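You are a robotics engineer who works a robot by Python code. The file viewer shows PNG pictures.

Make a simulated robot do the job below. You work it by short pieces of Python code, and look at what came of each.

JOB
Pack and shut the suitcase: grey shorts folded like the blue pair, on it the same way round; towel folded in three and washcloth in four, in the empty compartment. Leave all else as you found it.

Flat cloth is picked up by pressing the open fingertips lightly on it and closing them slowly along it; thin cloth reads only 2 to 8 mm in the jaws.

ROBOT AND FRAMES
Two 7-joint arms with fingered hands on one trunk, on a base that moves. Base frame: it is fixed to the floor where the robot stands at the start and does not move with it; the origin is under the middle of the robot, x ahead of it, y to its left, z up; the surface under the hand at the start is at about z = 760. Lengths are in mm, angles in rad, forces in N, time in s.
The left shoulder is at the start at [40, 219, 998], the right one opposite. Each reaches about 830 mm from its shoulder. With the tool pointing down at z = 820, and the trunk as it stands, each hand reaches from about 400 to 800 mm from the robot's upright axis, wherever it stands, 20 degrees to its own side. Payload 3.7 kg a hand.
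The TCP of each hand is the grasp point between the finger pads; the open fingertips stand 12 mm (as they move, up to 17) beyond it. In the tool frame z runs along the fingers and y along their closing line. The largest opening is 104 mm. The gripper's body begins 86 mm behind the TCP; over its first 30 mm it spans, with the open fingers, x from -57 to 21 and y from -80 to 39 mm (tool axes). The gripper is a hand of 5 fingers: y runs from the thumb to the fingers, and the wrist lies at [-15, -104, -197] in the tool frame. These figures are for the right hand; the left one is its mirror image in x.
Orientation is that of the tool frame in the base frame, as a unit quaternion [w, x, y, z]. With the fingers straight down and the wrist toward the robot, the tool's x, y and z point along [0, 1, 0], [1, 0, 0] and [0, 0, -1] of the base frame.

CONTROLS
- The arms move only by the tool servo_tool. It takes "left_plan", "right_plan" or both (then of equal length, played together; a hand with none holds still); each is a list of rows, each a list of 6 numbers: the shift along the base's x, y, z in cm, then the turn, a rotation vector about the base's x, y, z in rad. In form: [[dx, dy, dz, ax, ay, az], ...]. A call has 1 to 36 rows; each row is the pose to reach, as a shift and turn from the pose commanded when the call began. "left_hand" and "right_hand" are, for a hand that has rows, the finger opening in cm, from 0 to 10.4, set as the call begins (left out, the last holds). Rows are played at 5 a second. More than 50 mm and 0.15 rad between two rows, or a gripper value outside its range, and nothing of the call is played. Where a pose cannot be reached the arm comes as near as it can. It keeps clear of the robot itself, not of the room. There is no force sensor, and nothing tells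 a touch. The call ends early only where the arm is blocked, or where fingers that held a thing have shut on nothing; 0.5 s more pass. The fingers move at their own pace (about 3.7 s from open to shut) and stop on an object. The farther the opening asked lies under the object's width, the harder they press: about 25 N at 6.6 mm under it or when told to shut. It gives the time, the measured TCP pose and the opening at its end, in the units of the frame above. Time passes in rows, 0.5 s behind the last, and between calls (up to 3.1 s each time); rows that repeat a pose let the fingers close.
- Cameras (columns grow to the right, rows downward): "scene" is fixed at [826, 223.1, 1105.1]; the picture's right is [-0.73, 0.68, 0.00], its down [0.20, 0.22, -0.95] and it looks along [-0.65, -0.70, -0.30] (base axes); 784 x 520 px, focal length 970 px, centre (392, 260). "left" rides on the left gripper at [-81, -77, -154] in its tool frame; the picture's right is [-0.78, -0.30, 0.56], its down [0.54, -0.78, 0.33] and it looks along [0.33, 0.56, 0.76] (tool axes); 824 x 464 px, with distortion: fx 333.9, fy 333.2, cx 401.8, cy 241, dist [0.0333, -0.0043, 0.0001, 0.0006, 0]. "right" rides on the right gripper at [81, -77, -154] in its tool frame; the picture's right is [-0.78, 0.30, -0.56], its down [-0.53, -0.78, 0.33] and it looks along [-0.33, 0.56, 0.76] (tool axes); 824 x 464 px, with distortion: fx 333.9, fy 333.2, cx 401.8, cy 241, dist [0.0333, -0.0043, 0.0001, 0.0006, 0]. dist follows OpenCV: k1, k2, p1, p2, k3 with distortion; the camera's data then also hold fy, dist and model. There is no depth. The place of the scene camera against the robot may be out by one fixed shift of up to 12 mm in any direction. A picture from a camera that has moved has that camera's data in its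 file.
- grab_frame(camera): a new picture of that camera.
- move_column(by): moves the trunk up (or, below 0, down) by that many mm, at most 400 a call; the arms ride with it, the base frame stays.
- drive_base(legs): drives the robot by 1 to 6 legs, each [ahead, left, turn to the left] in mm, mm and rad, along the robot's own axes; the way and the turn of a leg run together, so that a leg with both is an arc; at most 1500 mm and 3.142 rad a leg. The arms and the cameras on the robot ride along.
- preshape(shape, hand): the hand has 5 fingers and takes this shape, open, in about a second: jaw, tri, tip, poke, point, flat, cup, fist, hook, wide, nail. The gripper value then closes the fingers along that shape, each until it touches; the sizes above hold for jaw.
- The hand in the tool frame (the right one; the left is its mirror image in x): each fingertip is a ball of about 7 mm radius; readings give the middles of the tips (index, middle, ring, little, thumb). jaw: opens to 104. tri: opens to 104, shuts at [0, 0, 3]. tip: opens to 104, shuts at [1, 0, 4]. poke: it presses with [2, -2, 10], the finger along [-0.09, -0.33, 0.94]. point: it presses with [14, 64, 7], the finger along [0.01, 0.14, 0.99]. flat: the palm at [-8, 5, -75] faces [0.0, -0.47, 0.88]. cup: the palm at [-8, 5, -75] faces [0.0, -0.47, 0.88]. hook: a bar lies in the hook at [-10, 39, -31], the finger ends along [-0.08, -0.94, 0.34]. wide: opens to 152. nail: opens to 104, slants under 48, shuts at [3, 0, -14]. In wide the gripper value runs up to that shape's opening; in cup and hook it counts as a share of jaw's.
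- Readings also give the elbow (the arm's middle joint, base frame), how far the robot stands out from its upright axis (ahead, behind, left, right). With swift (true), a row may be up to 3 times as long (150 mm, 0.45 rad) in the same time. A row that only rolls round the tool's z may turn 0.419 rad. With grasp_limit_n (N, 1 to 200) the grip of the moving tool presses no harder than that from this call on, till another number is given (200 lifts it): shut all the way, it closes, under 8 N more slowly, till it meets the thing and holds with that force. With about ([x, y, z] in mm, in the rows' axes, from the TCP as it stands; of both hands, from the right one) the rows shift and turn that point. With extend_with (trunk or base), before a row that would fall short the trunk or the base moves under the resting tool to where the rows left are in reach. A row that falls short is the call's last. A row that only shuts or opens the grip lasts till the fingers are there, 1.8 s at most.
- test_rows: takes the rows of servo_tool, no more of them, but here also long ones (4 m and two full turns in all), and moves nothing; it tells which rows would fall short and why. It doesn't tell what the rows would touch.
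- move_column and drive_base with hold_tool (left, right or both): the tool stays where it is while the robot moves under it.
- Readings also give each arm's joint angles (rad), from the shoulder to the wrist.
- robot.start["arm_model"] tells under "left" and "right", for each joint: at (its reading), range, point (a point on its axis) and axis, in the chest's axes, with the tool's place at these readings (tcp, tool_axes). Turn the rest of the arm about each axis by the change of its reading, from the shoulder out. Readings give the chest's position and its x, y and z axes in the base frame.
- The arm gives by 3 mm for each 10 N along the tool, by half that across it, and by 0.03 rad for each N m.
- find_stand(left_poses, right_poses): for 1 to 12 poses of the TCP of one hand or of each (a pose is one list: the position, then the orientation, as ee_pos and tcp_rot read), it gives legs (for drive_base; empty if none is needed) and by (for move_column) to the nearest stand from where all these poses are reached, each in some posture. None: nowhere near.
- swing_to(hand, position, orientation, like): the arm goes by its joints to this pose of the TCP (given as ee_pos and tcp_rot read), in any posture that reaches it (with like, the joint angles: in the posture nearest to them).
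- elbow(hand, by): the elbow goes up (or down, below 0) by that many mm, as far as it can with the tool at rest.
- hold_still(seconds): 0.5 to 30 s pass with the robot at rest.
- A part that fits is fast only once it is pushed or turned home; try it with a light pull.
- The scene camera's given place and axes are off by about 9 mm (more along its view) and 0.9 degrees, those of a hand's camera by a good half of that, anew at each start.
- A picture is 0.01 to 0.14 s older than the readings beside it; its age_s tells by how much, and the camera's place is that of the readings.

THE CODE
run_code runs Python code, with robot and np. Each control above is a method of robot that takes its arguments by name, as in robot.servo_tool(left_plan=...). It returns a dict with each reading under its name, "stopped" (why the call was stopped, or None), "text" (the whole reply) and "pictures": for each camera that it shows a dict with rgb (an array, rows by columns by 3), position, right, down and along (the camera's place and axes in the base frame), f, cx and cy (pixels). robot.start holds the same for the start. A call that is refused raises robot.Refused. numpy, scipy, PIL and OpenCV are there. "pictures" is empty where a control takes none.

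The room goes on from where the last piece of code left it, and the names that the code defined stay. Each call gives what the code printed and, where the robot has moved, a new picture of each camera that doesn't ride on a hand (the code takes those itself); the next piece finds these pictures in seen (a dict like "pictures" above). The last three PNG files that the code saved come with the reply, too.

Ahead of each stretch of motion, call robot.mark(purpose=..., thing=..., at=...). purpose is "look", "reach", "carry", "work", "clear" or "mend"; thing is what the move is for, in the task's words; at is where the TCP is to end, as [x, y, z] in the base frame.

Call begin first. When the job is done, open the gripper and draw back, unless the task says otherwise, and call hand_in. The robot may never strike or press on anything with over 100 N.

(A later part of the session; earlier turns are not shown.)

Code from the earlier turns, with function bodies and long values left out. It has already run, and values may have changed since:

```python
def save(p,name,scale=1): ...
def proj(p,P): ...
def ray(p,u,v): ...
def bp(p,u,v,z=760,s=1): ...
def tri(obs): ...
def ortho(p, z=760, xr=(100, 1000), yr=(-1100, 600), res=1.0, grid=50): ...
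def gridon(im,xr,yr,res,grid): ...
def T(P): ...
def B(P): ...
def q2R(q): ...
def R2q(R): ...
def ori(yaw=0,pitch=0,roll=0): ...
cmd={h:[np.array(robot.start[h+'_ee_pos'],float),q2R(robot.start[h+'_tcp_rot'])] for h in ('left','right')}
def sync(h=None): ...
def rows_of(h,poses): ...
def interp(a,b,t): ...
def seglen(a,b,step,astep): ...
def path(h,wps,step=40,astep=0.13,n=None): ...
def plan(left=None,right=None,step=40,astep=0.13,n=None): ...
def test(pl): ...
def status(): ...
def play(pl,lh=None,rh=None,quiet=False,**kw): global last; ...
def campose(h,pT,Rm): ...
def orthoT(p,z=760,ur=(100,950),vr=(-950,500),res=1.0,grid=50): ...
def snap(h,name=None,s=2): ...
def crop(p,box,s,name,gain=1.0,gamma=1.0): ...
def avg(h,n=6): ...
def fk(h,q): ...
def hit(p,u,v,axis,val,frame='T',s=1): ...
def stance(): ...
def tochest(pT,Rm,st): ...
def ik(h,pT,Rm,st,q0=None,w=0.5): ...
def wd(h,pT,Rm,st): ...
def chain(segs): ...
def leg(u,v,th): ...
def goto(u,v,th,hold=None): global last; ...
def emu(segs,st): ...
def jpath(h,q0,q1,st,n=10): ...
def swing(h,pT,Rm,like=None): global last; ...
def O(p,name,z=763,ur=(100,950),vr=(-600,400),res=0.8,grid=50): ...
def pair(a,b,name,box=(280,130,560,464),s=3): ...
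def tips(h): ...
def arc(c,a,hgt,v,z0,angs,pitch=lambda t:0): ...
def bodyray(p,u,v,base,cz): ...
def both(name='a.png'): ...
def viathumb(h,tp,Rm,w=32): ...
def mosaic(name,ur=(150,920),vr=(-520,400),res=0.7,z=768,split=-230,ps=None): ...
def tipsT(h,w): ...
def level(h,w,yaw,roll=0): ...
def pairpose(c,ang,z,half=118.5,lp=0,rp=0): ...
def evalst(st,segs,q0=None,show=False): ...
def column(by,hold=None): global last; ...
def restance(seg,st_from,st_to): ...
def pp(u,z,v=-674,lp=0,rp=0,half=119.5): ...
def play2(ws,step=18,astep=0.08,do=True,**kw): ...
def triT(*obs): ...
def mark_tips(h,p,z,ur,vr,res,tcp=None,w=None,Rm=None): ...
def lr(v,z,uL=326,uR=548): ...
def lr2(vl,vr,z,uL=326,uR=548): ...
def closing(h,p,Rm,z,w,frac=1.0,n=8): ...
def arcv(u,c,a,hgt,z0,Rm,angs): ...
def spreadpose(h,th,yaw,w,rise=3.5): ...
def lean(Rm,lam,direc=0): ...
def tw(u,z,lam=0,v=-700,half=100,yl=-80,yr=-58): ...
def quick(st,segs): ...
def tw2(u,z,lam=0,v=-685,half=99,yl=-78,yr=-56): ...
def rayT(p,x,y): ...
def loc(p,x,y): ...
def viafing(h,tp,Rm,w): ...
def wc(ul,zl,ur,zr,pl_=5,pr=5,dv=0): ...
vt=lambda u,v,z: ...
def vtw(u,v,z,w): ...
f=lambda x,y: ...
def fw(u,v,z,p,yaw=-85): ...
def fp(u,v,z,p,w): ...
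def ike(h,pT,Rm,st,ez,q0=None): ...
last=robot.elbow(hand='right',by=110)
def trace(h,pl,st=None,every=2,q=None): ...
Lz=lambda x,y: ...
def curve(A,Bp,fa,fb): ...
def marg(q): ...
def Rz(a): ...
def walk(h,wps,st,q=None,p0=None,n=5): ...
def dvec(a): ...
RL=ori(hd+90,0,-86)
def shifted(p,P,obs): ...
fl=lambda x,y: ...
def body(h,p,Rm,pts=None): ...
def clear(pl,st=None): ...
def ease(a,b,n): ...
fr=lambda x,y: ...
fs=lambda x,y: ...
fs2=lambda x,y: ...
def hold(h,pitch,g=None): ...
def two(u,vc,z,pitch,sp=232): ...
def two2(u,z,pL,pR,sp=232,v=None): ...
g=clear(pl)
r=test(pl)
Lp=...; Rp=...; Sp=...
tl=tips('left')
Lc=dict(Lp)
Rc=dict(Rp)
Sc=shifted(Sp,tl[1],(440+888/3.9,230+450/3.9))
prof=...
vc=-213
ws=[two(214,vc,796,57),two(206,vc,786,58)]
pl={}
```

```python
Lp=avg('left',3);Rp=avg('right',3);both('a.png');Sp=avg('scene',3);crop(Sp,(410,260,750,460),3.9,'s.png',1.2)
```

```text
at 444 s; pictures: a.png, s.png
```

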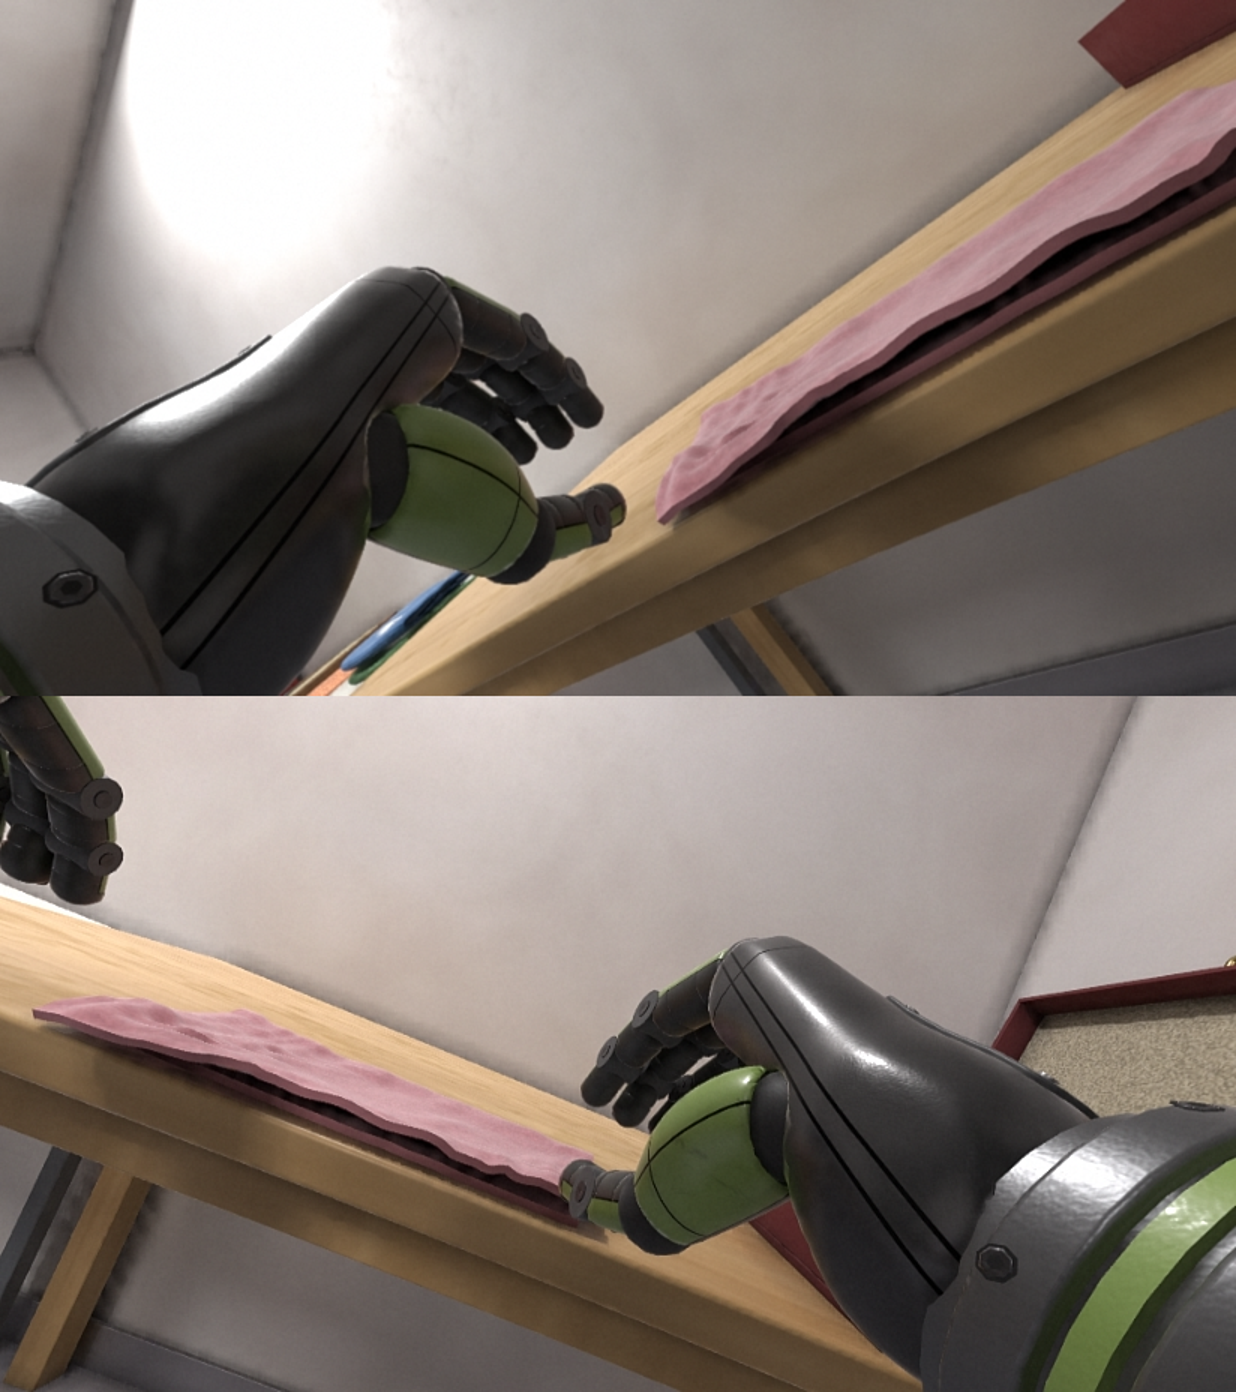

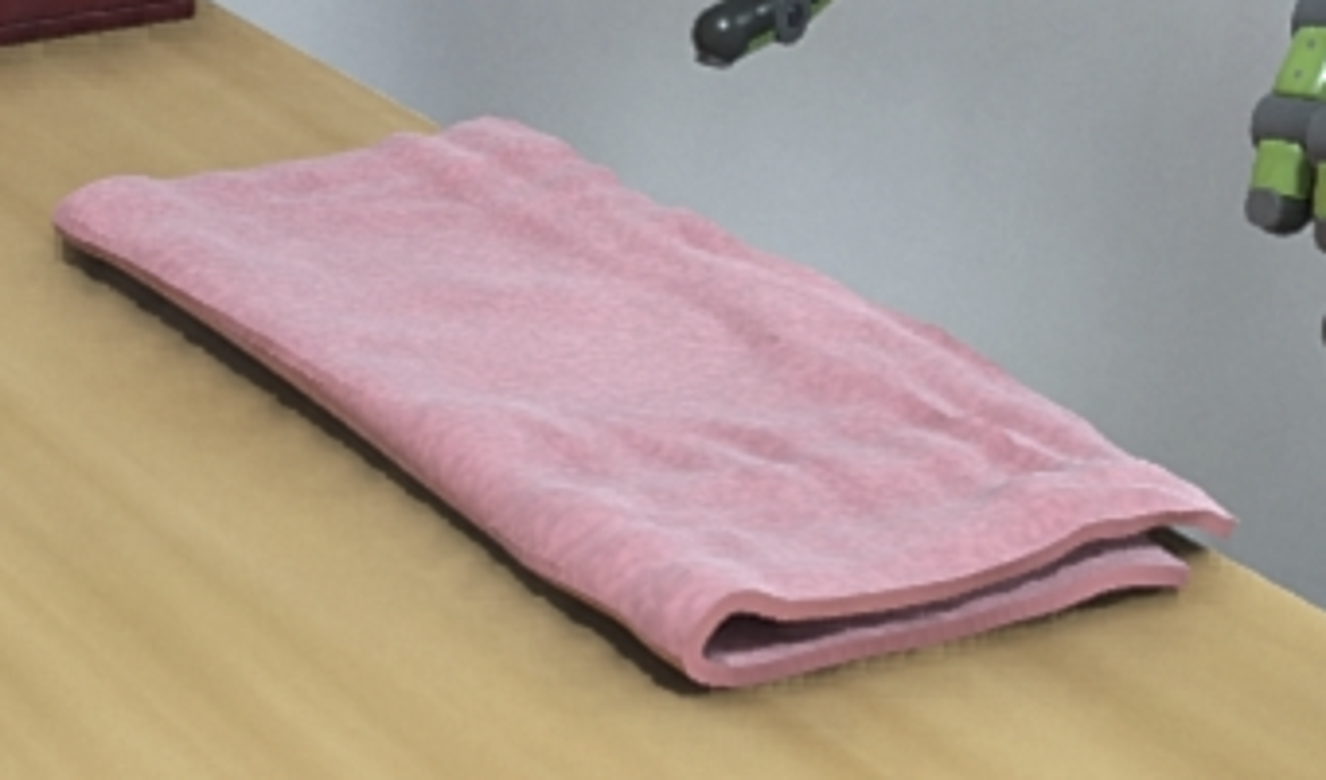

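```python
Rl,dep=level('left',44,-88);print(dep,T(Rl[:,1]),T(Rl[:,2]))
segs=[dict(left=((248,-250,850),Rl)),dict(left=((248,-322,770),Rl)),dict(left=((248,-208,850),ori(-88,25))),dict(left=((248,-107,792),ori(-88,48))),dict(left=((248,-60,792),ori(-88,30)))]
s0=stance()
for cz in (1200,1070):
    print(cz);evalst((s0[0],s0[1],s0[2],cz),segs,show=True)
    evalst((s0[0],s0[1],s0[2],cz),[dict(right=((185,-143,775),ori(0,65))),dict(right=((160,-143,775),ori(0,70))),dict(right=((200,-200,950),ori(-20,55)))],show=True)
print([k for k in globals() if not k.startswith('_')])
```

```text
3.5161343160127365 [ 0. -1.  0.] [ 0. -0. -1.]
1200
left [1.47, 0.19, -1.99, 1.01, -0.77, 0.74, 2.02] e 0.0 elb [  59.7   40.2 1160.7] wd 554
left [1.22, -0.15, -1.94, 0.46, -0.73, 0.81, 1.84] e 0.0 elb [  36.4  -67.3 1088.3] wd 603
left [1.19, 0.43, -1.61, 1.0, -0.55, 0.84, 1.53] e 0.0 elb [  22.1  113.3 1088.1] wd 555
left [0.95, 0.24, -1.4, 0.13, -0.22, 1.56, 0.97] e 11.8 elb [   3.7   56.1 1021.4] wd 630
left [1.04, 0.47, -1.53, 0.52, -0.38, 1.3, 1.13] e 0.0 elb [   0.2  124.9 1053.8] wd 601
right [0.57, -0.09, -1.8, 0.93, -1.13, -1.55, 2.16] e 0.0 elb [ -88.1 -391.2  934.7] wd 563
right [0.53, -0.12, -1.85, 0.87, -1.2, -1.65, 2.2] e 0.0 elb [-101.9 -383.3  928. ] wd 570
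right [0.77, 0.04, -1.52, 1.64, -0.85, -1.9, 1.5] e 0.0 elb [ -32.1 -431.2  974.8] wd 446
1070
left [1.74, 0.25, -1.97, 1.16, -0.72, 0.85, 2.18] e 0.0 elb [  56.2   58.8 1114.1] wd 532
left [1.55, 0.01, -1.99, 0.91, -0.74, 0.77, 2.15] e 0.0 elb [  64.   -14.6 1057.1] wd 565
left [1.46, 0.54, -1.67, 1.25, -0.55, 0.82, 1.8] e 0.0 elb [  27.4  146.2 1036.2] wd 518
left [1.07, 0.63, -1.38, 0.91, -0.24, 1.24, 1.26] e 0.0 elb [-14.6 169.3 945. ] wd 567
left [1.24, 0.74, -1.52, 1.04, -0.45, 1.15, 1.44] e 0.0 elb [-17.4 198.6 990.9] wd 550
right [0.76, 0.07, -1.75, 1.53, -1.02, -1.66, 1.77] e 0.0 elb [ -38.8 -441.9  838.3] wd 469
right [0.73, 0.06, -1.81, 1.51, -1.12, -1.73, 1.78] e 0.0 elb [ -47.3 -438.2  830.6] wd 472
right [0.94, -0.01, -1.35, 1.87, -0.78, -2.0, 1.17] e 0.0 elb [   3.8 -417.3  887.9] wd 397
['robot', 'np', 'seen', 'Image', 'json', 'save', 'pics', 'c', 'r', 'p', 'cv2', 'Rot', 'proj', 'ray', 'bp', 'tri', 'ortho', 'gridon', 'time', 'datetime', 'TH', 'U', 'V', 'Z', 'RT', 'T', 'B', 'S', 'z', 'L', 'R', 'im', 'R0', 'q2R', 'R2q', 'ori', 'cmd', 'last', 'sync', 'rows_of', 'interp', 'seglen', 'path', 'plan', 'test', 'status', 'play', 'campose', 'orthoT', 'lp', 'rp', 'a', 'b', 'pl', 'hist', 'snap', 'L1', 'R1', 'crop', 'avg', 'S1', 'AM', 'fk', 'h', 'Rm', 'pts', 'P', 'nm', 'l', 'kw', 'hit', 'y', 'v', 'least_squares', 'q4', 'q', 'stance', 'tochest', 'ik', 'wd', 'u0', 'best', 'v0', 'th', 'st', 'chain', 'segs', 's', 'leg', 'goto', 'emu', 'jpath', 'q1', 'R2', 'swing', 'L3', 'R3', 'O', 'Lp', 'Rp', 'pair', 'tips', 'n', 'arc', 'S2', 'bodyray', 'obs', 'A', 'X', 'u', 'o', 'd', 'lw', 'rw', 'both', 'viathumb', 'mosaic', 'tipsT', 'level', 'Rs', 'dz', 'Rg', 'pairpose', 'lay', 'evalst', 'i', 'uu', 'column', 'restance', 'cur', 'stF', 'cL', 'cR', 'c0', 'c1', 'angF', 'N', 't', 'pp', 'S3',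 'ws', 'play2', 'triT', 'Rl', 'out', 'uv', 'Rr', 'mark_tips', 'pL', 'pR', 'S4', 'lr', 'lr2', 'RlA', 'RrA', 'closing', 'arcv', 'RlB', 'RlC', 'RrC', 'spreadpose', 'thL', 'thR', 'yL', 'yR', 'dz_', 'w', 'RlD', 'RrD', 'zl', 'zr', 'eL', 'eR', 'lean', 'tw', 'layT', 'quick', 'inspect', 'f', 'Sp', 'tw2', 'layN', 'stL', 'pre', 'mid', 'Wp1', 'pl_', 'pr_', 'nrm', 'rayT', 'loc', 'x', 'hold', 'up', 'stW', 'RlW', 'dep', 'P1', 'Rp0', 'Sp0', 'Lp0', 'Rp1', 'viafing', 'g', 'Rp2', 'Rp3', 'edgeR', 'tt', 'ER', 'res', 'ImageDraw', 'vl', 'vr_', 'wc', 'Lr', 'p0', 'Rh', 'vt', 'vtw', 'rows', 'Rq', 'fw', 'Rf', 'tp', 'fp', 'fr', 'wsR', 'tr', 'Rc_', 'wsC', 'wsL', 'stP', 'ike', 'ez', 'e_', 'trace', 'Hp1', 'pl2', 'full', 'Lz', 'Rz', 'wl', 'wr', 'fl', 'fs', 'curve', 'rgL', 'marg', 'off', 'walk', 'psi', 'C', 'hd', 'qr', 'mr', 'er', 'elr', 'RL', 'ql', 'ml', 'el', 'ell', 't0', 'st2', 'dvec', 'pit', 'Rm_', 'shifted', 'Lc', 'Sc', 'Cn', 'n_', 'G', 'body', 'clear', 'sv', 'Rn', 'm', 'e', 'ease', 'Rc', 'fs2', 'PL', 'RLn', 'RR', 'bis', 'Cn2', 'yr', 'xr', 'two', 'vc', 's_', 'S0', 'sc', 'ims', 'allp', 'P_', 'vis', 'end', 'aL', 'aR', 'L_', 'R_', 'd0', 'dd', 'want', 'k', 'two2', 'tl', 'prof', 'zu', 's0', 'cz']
at 444 s; pictures: none, as the robot has not moved
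```

```python
robot.mark(purpose='reach',thing='washcloth',at=B([248,-322,770]).tolist())
column(-130,hold='both')
pl=plan(left=[((175,-140,860),ori(-25,38)),((235,-250,865),ori(-75,8)),((248,-312,822),Rl)],step=25,astep=0.11)
g=clear(pl);r=test(pl)
if g>5 and 'every row is in reach' in r['text']:
    play(pl,lh=44)
    Lp=avg('left',3);Rp=avg('right',3);both('a.png');O(Lp,'o.png',z=768,ur=(130,380),vr=(-420,-40),res=0.33,grid=20)
```

```text
left T [134.3 -95.9 809.6] err [0. 0. 0.] ang 0.000 w 22.3 q [0.78, 0.64, -1.78, 2.19, -0.99, -1.84, 1.59] elb [-65.4 172.6 879.9]
right T [ 134.4 -327.9  815.5] err [0. 0. 0.] ang 0.000 w 24.4 q [0.94, 0.91, -1.94, 2.23, -1.1, -1.36, 2.15] elb [ -85.4 -677.3  941.9]
t 446.4 stopped None base [-343.0, -130.3, -0.285] chest [-339.4, -130.9, 1071.4]
0 gap 43 tcp dist 225 L (np.float64(0.27), 0, [-64, 186, 895]) R (np.float64(0.3), 0, [-89, -676, 944])
2 gap 63 tcp dist 213 L (np.float64(0.18), 0, [-62, 213, 932]) R (np.float64(0.3), 0, [-89, -676, 944])
4 gap 94 tcp dist 203 L (np.float64(0.16), 0, [-62, 234, 972]) R (np.float64(0.3), 0, [-89, -676, 944])
6 gap 123 tcp dist 191 L (np.float64(0.22), 0, [-56, 242, 1007]) R (np.float64(0.3), 0, [-89, -676, 944])
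8 gap 138 tcp dist 173 L (np.float64(0.34), 0, [-34, 229, 1042]) R (np.float64(0.3), 0, [-89, -676, 944])
10 gap 135 tcp dist 158 L (np.float64(0.5), 0, [-7, 201, 1096]) R (np.float64(0.3), 0, [-89, -676, 944])
12 gap 122 tcp dist 146 L (np.float64(0.22), 0, [15, 130, 1184]) R (np.float64(0.3), 0, [-89, -676, 944])
14 gap 113 tcp dist 138 L (np.float64(0.01), 0, [23, 50, 1220]) R (np.float64(0.3), 0, [-89, -676, 944])
16 gap 96 tcp dist 124 L (np.float64(0.01), 0, [39, 1, 1197]) R (np.float64(0.3), 0, [-89, -676, 944])
18 gap 84 tcp dist 115 L (np.float64(0.01), 0, [49, -51, 1154]) R (np.float64(0.3), 0, [-89, -676, 944])
every row is in reach
left fingertips at the last pose, as now bent (base frame): [[142.0, -385.0, 817.0], [159.0, -389.0, 817.0], [175.0, -393.0, 821.0], [189.0, -399.0, 833.0], [157.0, -350.0, 818.0]]
left T [ 248.9 -313.1  821.2] err [ 0.9 -1.1 -0.8] ang 0.006 w 43.2 q [1.89, -0.1, -2.5, 1.02, 0.09, 0.72, 1.8] elb [  53.5  -44.  1152.1]
right T [ 134.6 -327.7  814.5] err [ 0.2  0.2 -1. ] ang 0.000 w 24.4 q [0.94, 0.91, -1.94, 2.24, -1.1, -1.36, 2.14] elb [ -85.5 -677.3  940. ]
t 450.9 stopped None base [-343.0, -130.3, -0.285] chest [-338.7, -132.0, 1068.8]
at 451 s; pictures: scene, a.png, o.png
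```

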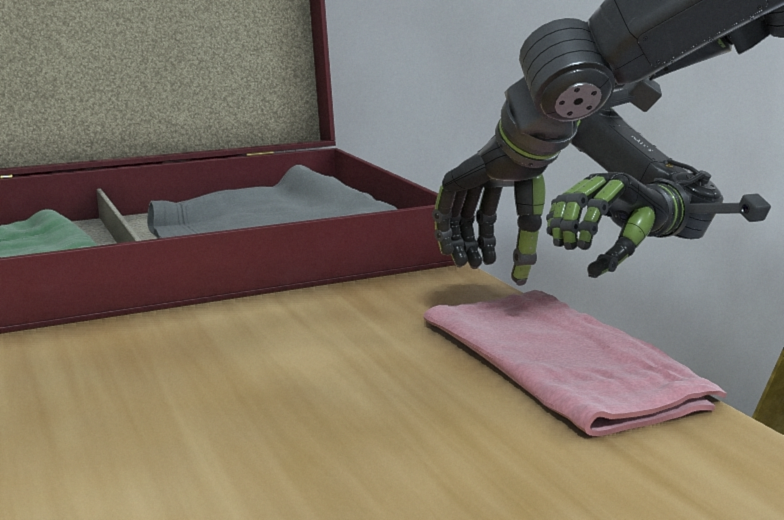

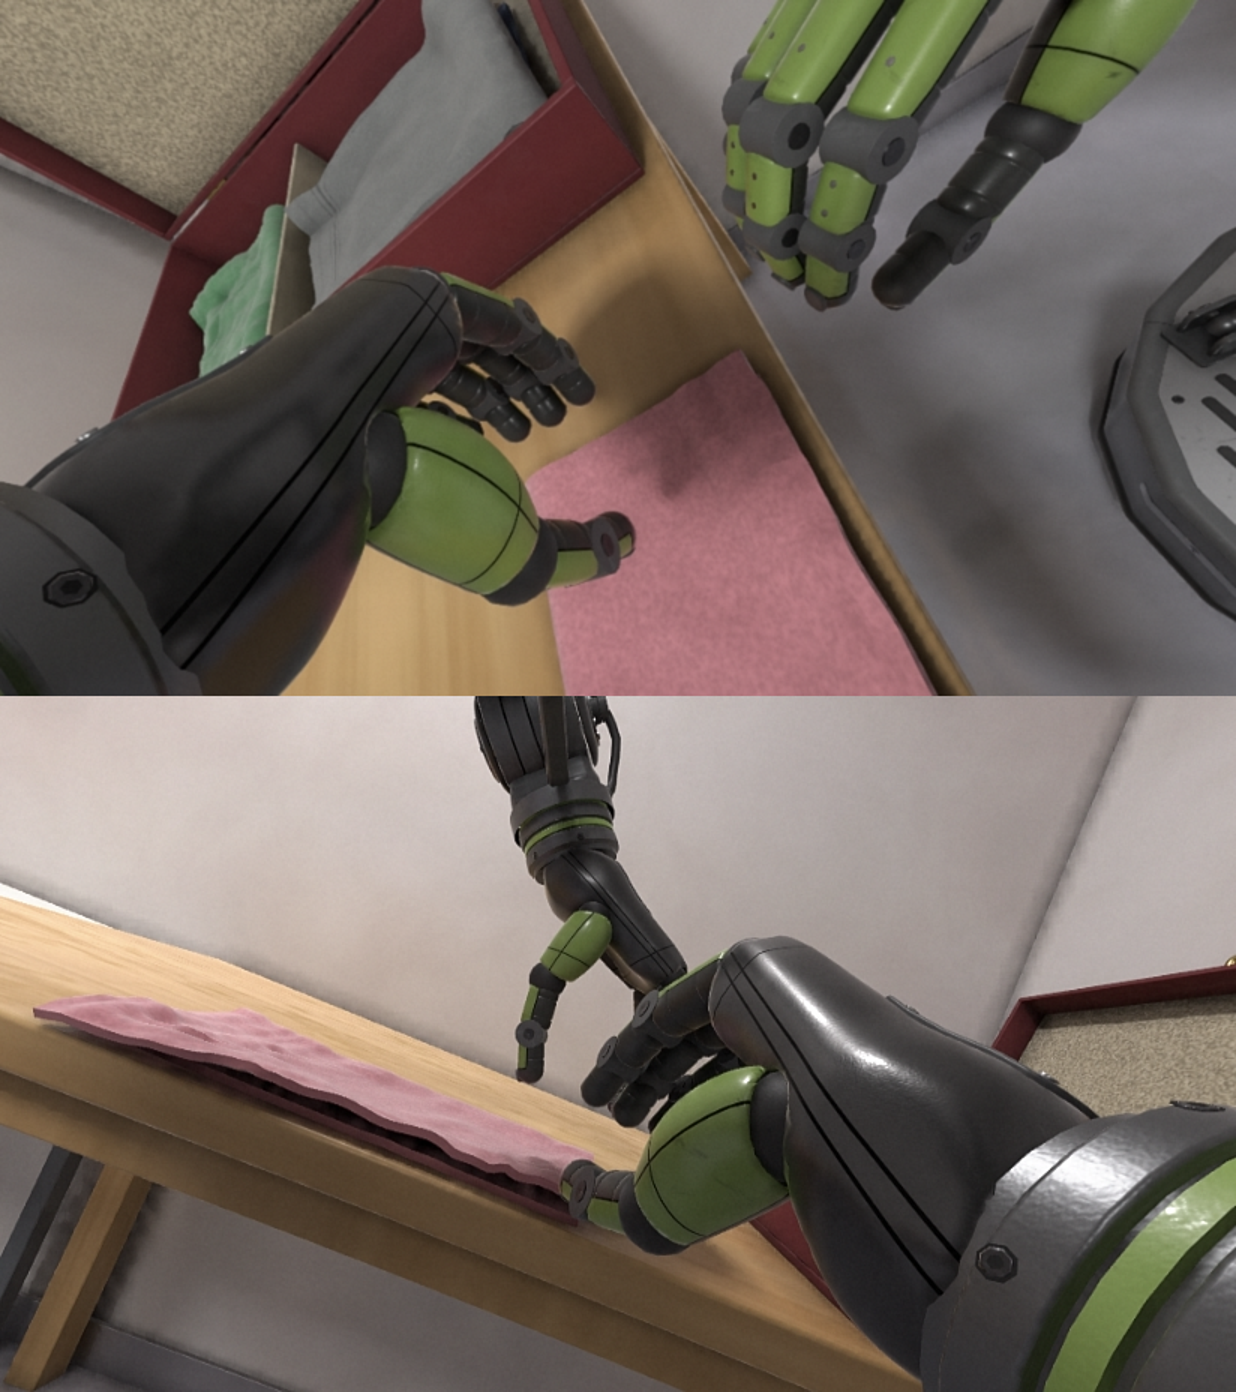

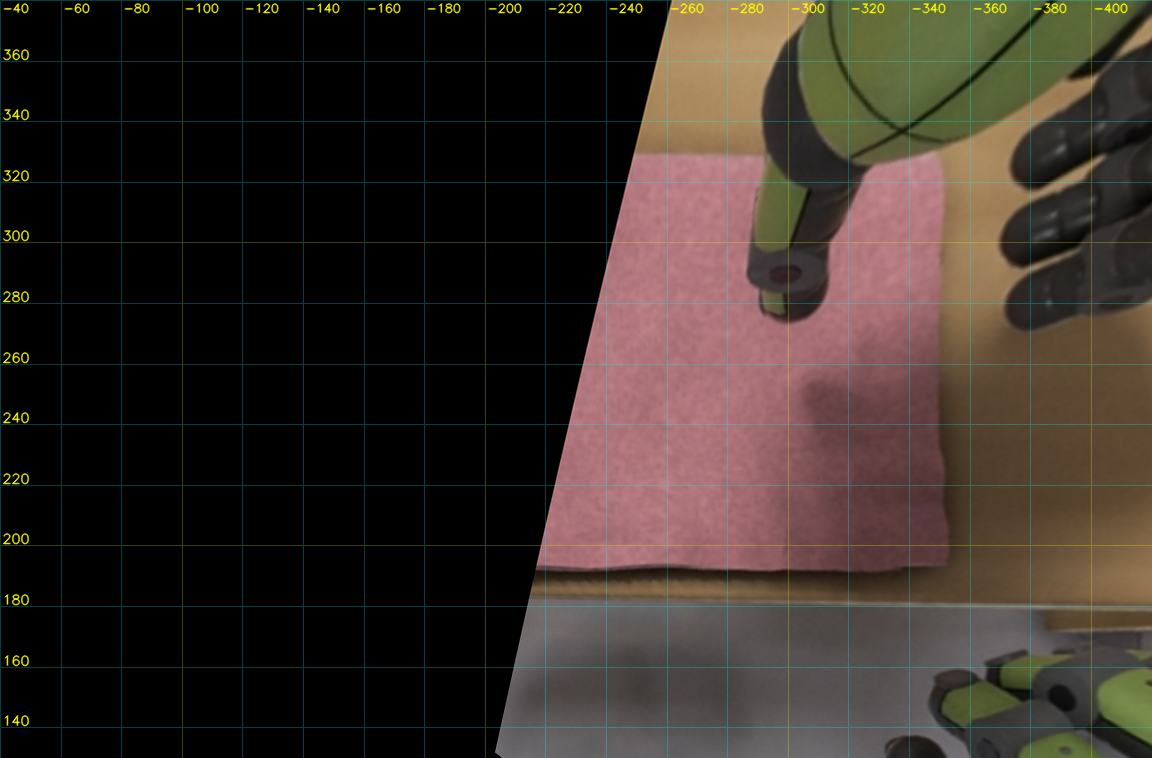

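```python
Rl=level('left',44,-90)[0];P0=np.array([251,-327,769.5])
pl=plan(left=[((251,-327,790),Rl),(P0,Rl)],step=12);r=test(pl)
play(pl)
robot.mark(purpose='work',thing='washcloth',at=B([251,-107,792]).tolist())
Lq=avg('left',1);Rq=avg('right',1)
play({'left':closing('left',P0,Rl,769.5,44,frac=-1,n=10)},lh=0)
Lp=avg('left',3);Rp=avg('right',3);Sp=avg('scene',3)
crop(Lp,(280,170,600,420),4,'a.png',1.3);crop(Rp,(200,200,480,400),4.5,'b.png',1.2);crop(Sp,(400,230,640,400),5,'s.png',1.2)
```

```text
every row is in reach
left fingertips at the last pose, as now bent (base frame): [[137.0, -410.0, 765.0], [154.0, -415.0, 765.0], [170.0, -420.0, 769.0], [184.0, -426.0, 781.0], [160.0, -355.0, 765.0]]
left T [ 251.8 -328.   773.4] err [ 0.8 -1.   3.9] ang 0.006 w 44.1 q [1.71, -0.12, -2.4, 0.87, -0.11, 0.73, 1.84] elb [  62.2  -52.8 1098.1]
right T [ 133.8 -327.9  814.9] err [-0.6  0.  -0.6] ang 0.002 w 24.4 q [0.94, 0.91, -1.94, 2.23, -1.1, -1.36, 2.14] elb [ -85.5 -677.3  940. ]
t 452.4 stopped None base [-343.0, -130.3, -0.285] chest [-340.0, -131.7, 1068.8]
left T [ 253.9 -306.2  773.1] err [ 2.9 -1.2  3.6] ang 0.006 w 0.0 q [1.65, 0.01, -2.18, 0.94, -0.44, 0.74, 1.97] elb [  66.6  -14.3 1083.1]
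right T [ 134.6 -327.8  814.6] err [ 0.2  0.1 -0.9] ang 0.002 w 24.4 q [0.94, 0.91, -1.94, 2.24, -1.1, -1.36, 2.14] elb [ -85.5 -677.3  940. ]
t 455.1 stopped None base [-342.9, -130.3, -0.284] chest [-339.1, -131.8, 1068.3]
at 455 s; pictures: scene, a.png, b.png, s.png
```

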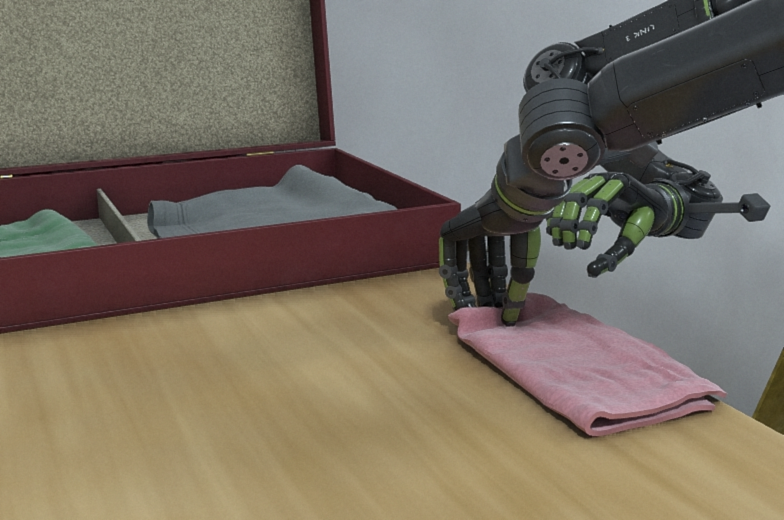

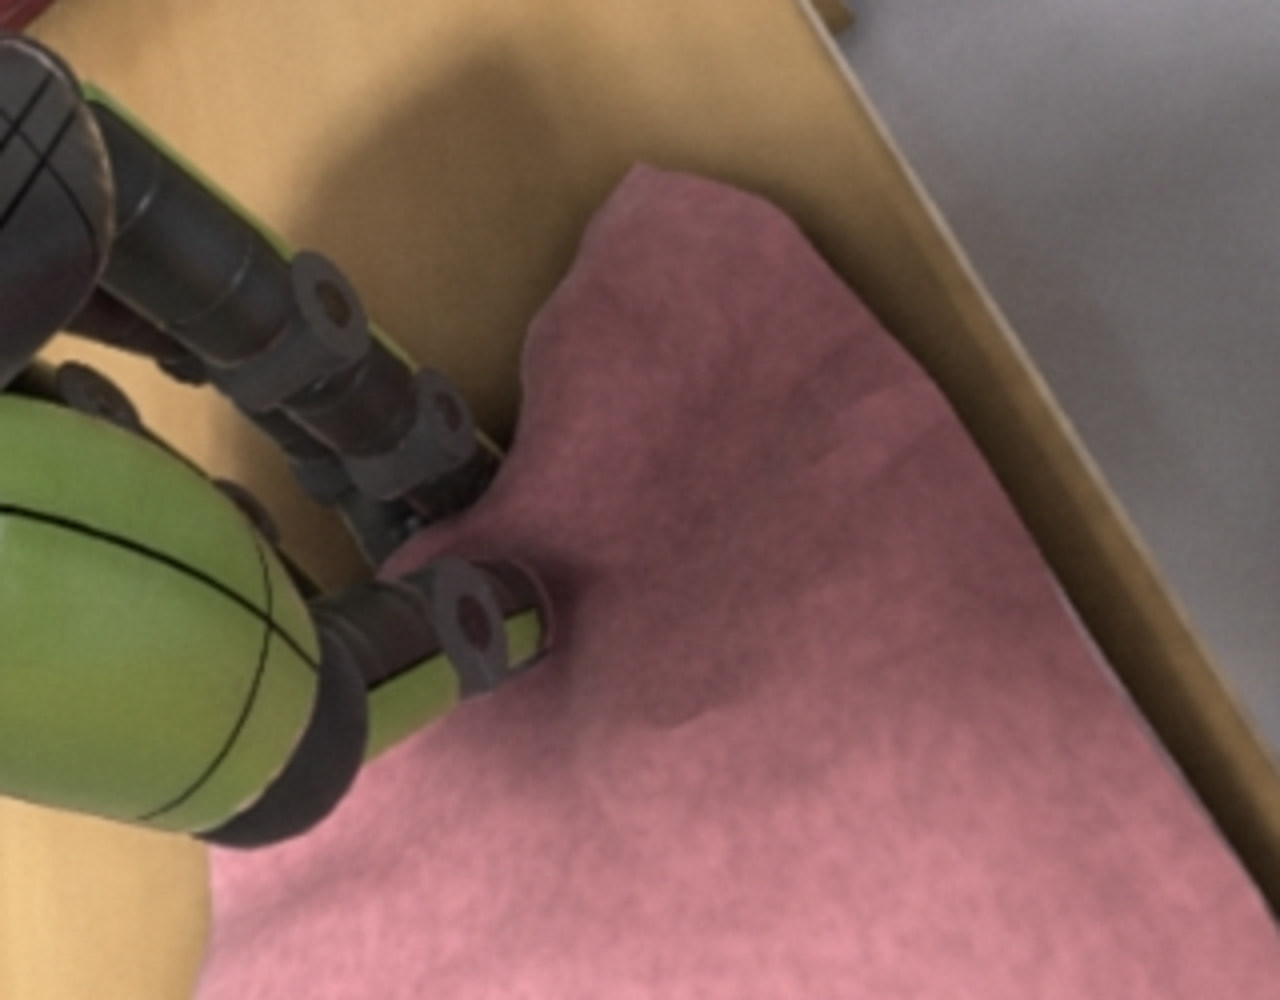

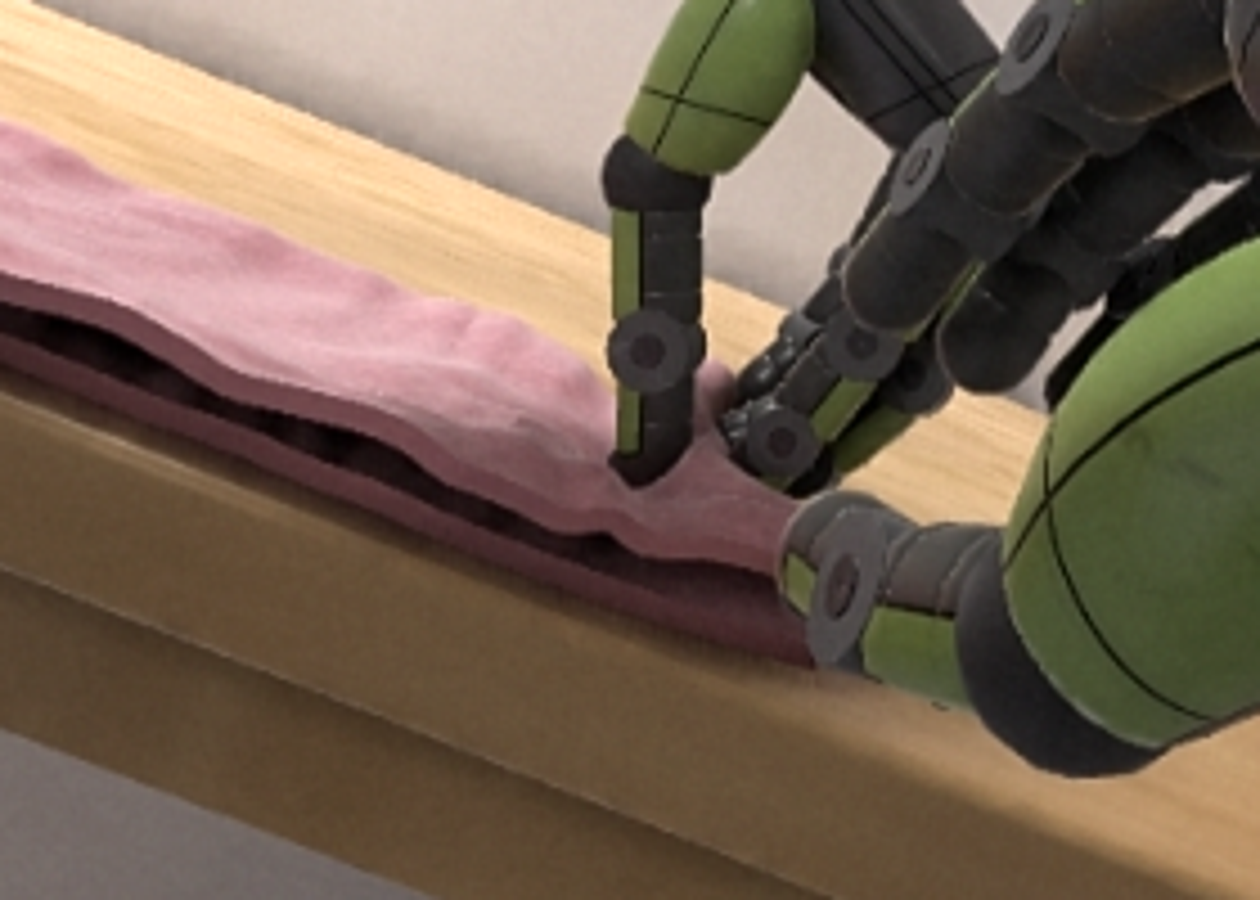

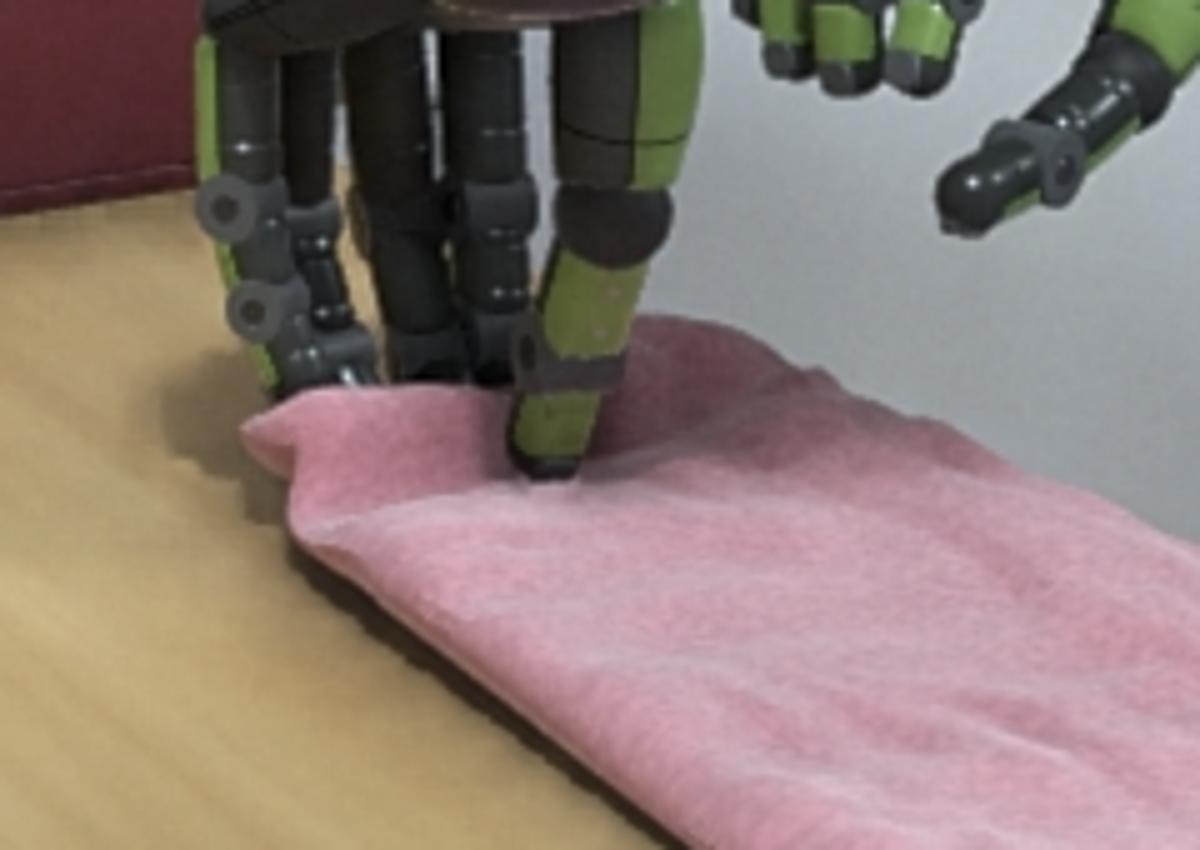

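```python
wp=[((252,-299,795),ori(-90,0)),((252,-275,826),ori(-90,3)),((252,-235,845),ori(-90,12)),((252,-190,846),ori(-90,24))]
pl=plan(left=wp,step=14,astep=0.08);r=test(pl)
if 'every row is in reach' in r['text']:
    play(pl)
    Lp=avg('left',2);Rp=avg('right',2);Sp=avg('scene',2)
    both('a.png');crop(Sp,(450,200,784,460),4,'s.png',1.2)
```

```text
every row is in reach
left fingertips at the last pose, as now bent (base frame): [[183.0, -257.0, 843.0], [195.0, -259.0, 842.0], [217.0, -261.0, 844.0], [233.0, -262.0, 857.0], [191.0, -242.0, 837.0]]
left T [ 252.5 -190.   845.4] err [ 0.5 -0.  -0.6] ang 0.004 w 0.0 q [1.55, 0.54, -1.84, 1.22, -0.35, 0.86, 1.64] elb [  32.2  144.5 1060. ]
right T [ 134.9 -327.3  814.6] err [ 0.5  0.6 -0.9] ang 0.002 w 24.4 q [0.94, 0.91, -1.94, 2.23, -1.1, -1.36, 2.15] elb [ -85.5 -677.3  941. ]
t 457.9 stopped None base [-343.0, -130.3, -0.285] chest [-338.0, -130.6, 1069.6]
at 458 s; pictures: scene, a.png, s.png
```

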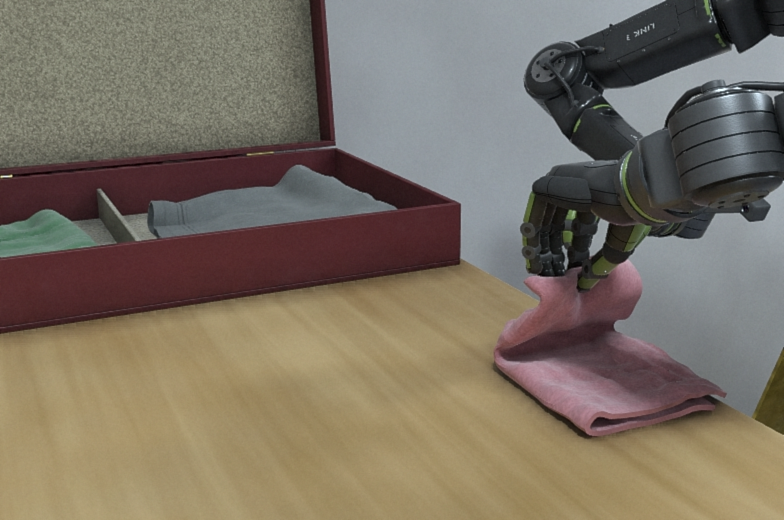

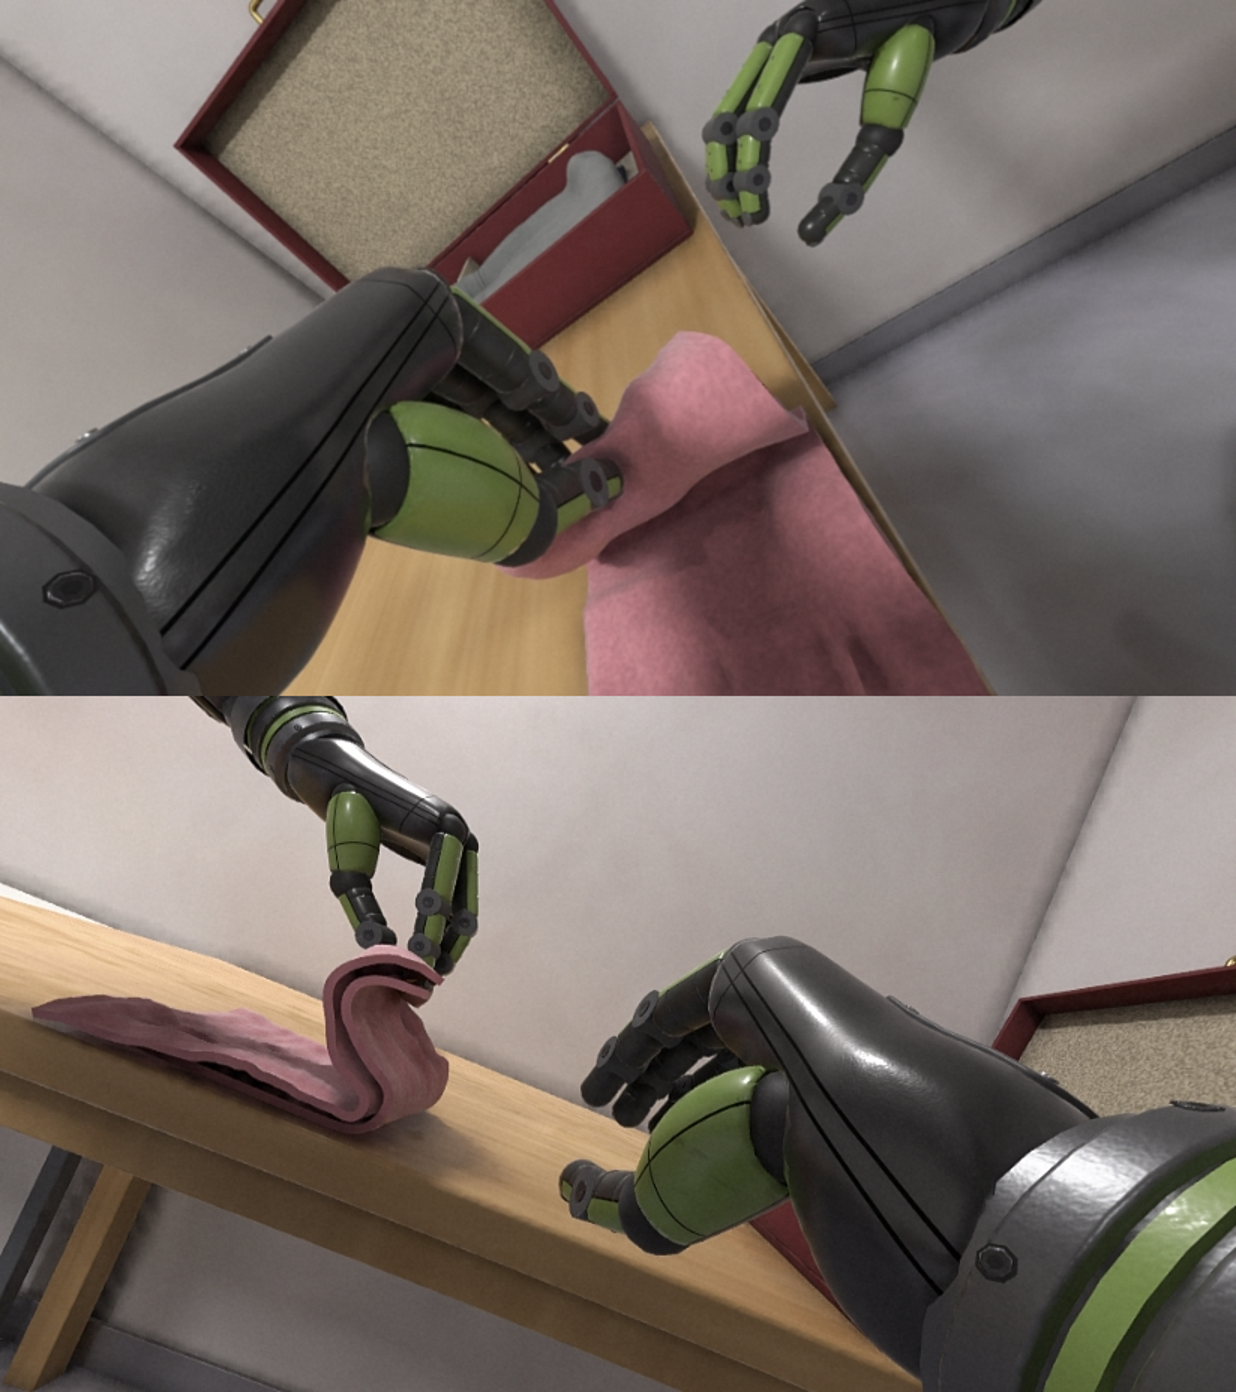

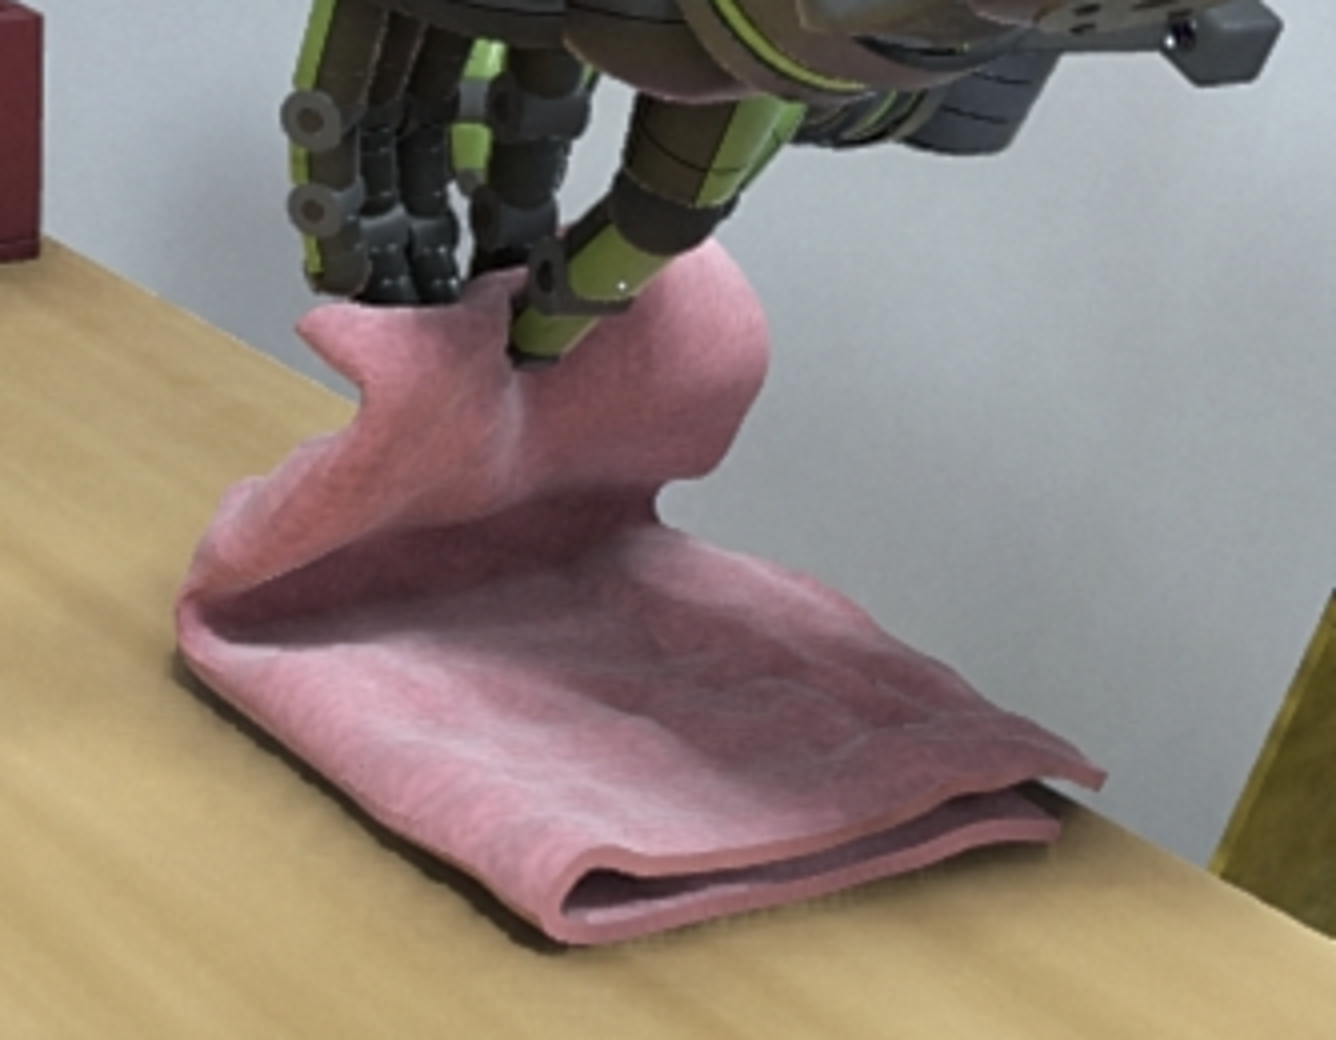

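```python
wp=[((252,-157,836),ori(-90,33)),((252,-130,818),ori(-90,42)),((252,-113,798),ori(-90,47))]
pl=plan(left=wp,step=13,astep=0.08);r=test(pl)
if 'every row is in reach' in r['text']:
    play(pl)
    Lp=avg('left',2);Rp=avg('right',2);Sp=avg('scene',2)
    crop(Lp,(250,120,700,464),3,'a.png',1.2);crop(Rp,(0,110,330,330),4,'b.png',1.2);crop(Sp,(480,250,784,460),4.3,'s.png',1.2)
```

```text
every row is in reach
left fingertips at the last pose, as now bent (base frame): [[204.0, -185.0, 799.0], [223.0, -186.0, 794.0], [238.0, -187.0, 796.0], [255.0, -184.0, 807.0], [209.0, -172.0, 788.0]]
left T [ 252.3 -112.3  796.8] err [ 0.3  0.7 -1.2] ang 0.005 w 0.0 q [1.18, 0.61, -1.57, 0.88, -0.1, 1.26, 1.2] elb [  1.7 163.7 966.1]
right T [ 135.  -327.3  814.6] err [ 0.6  0.6 -0.9] ang 0.003 w 24.4 q [0.94, 0.91, -1.94, 2.23, -1.1, -1.36, 2.15] elb [ -85.5 -677.3  941. ]
t 460.0 stopped None base [-343.0, -130.3, -0.285] chest [-338.0, -130.6, 1069.6]
at 460 s; pictures: scene, a.png, b.png, s.png
```

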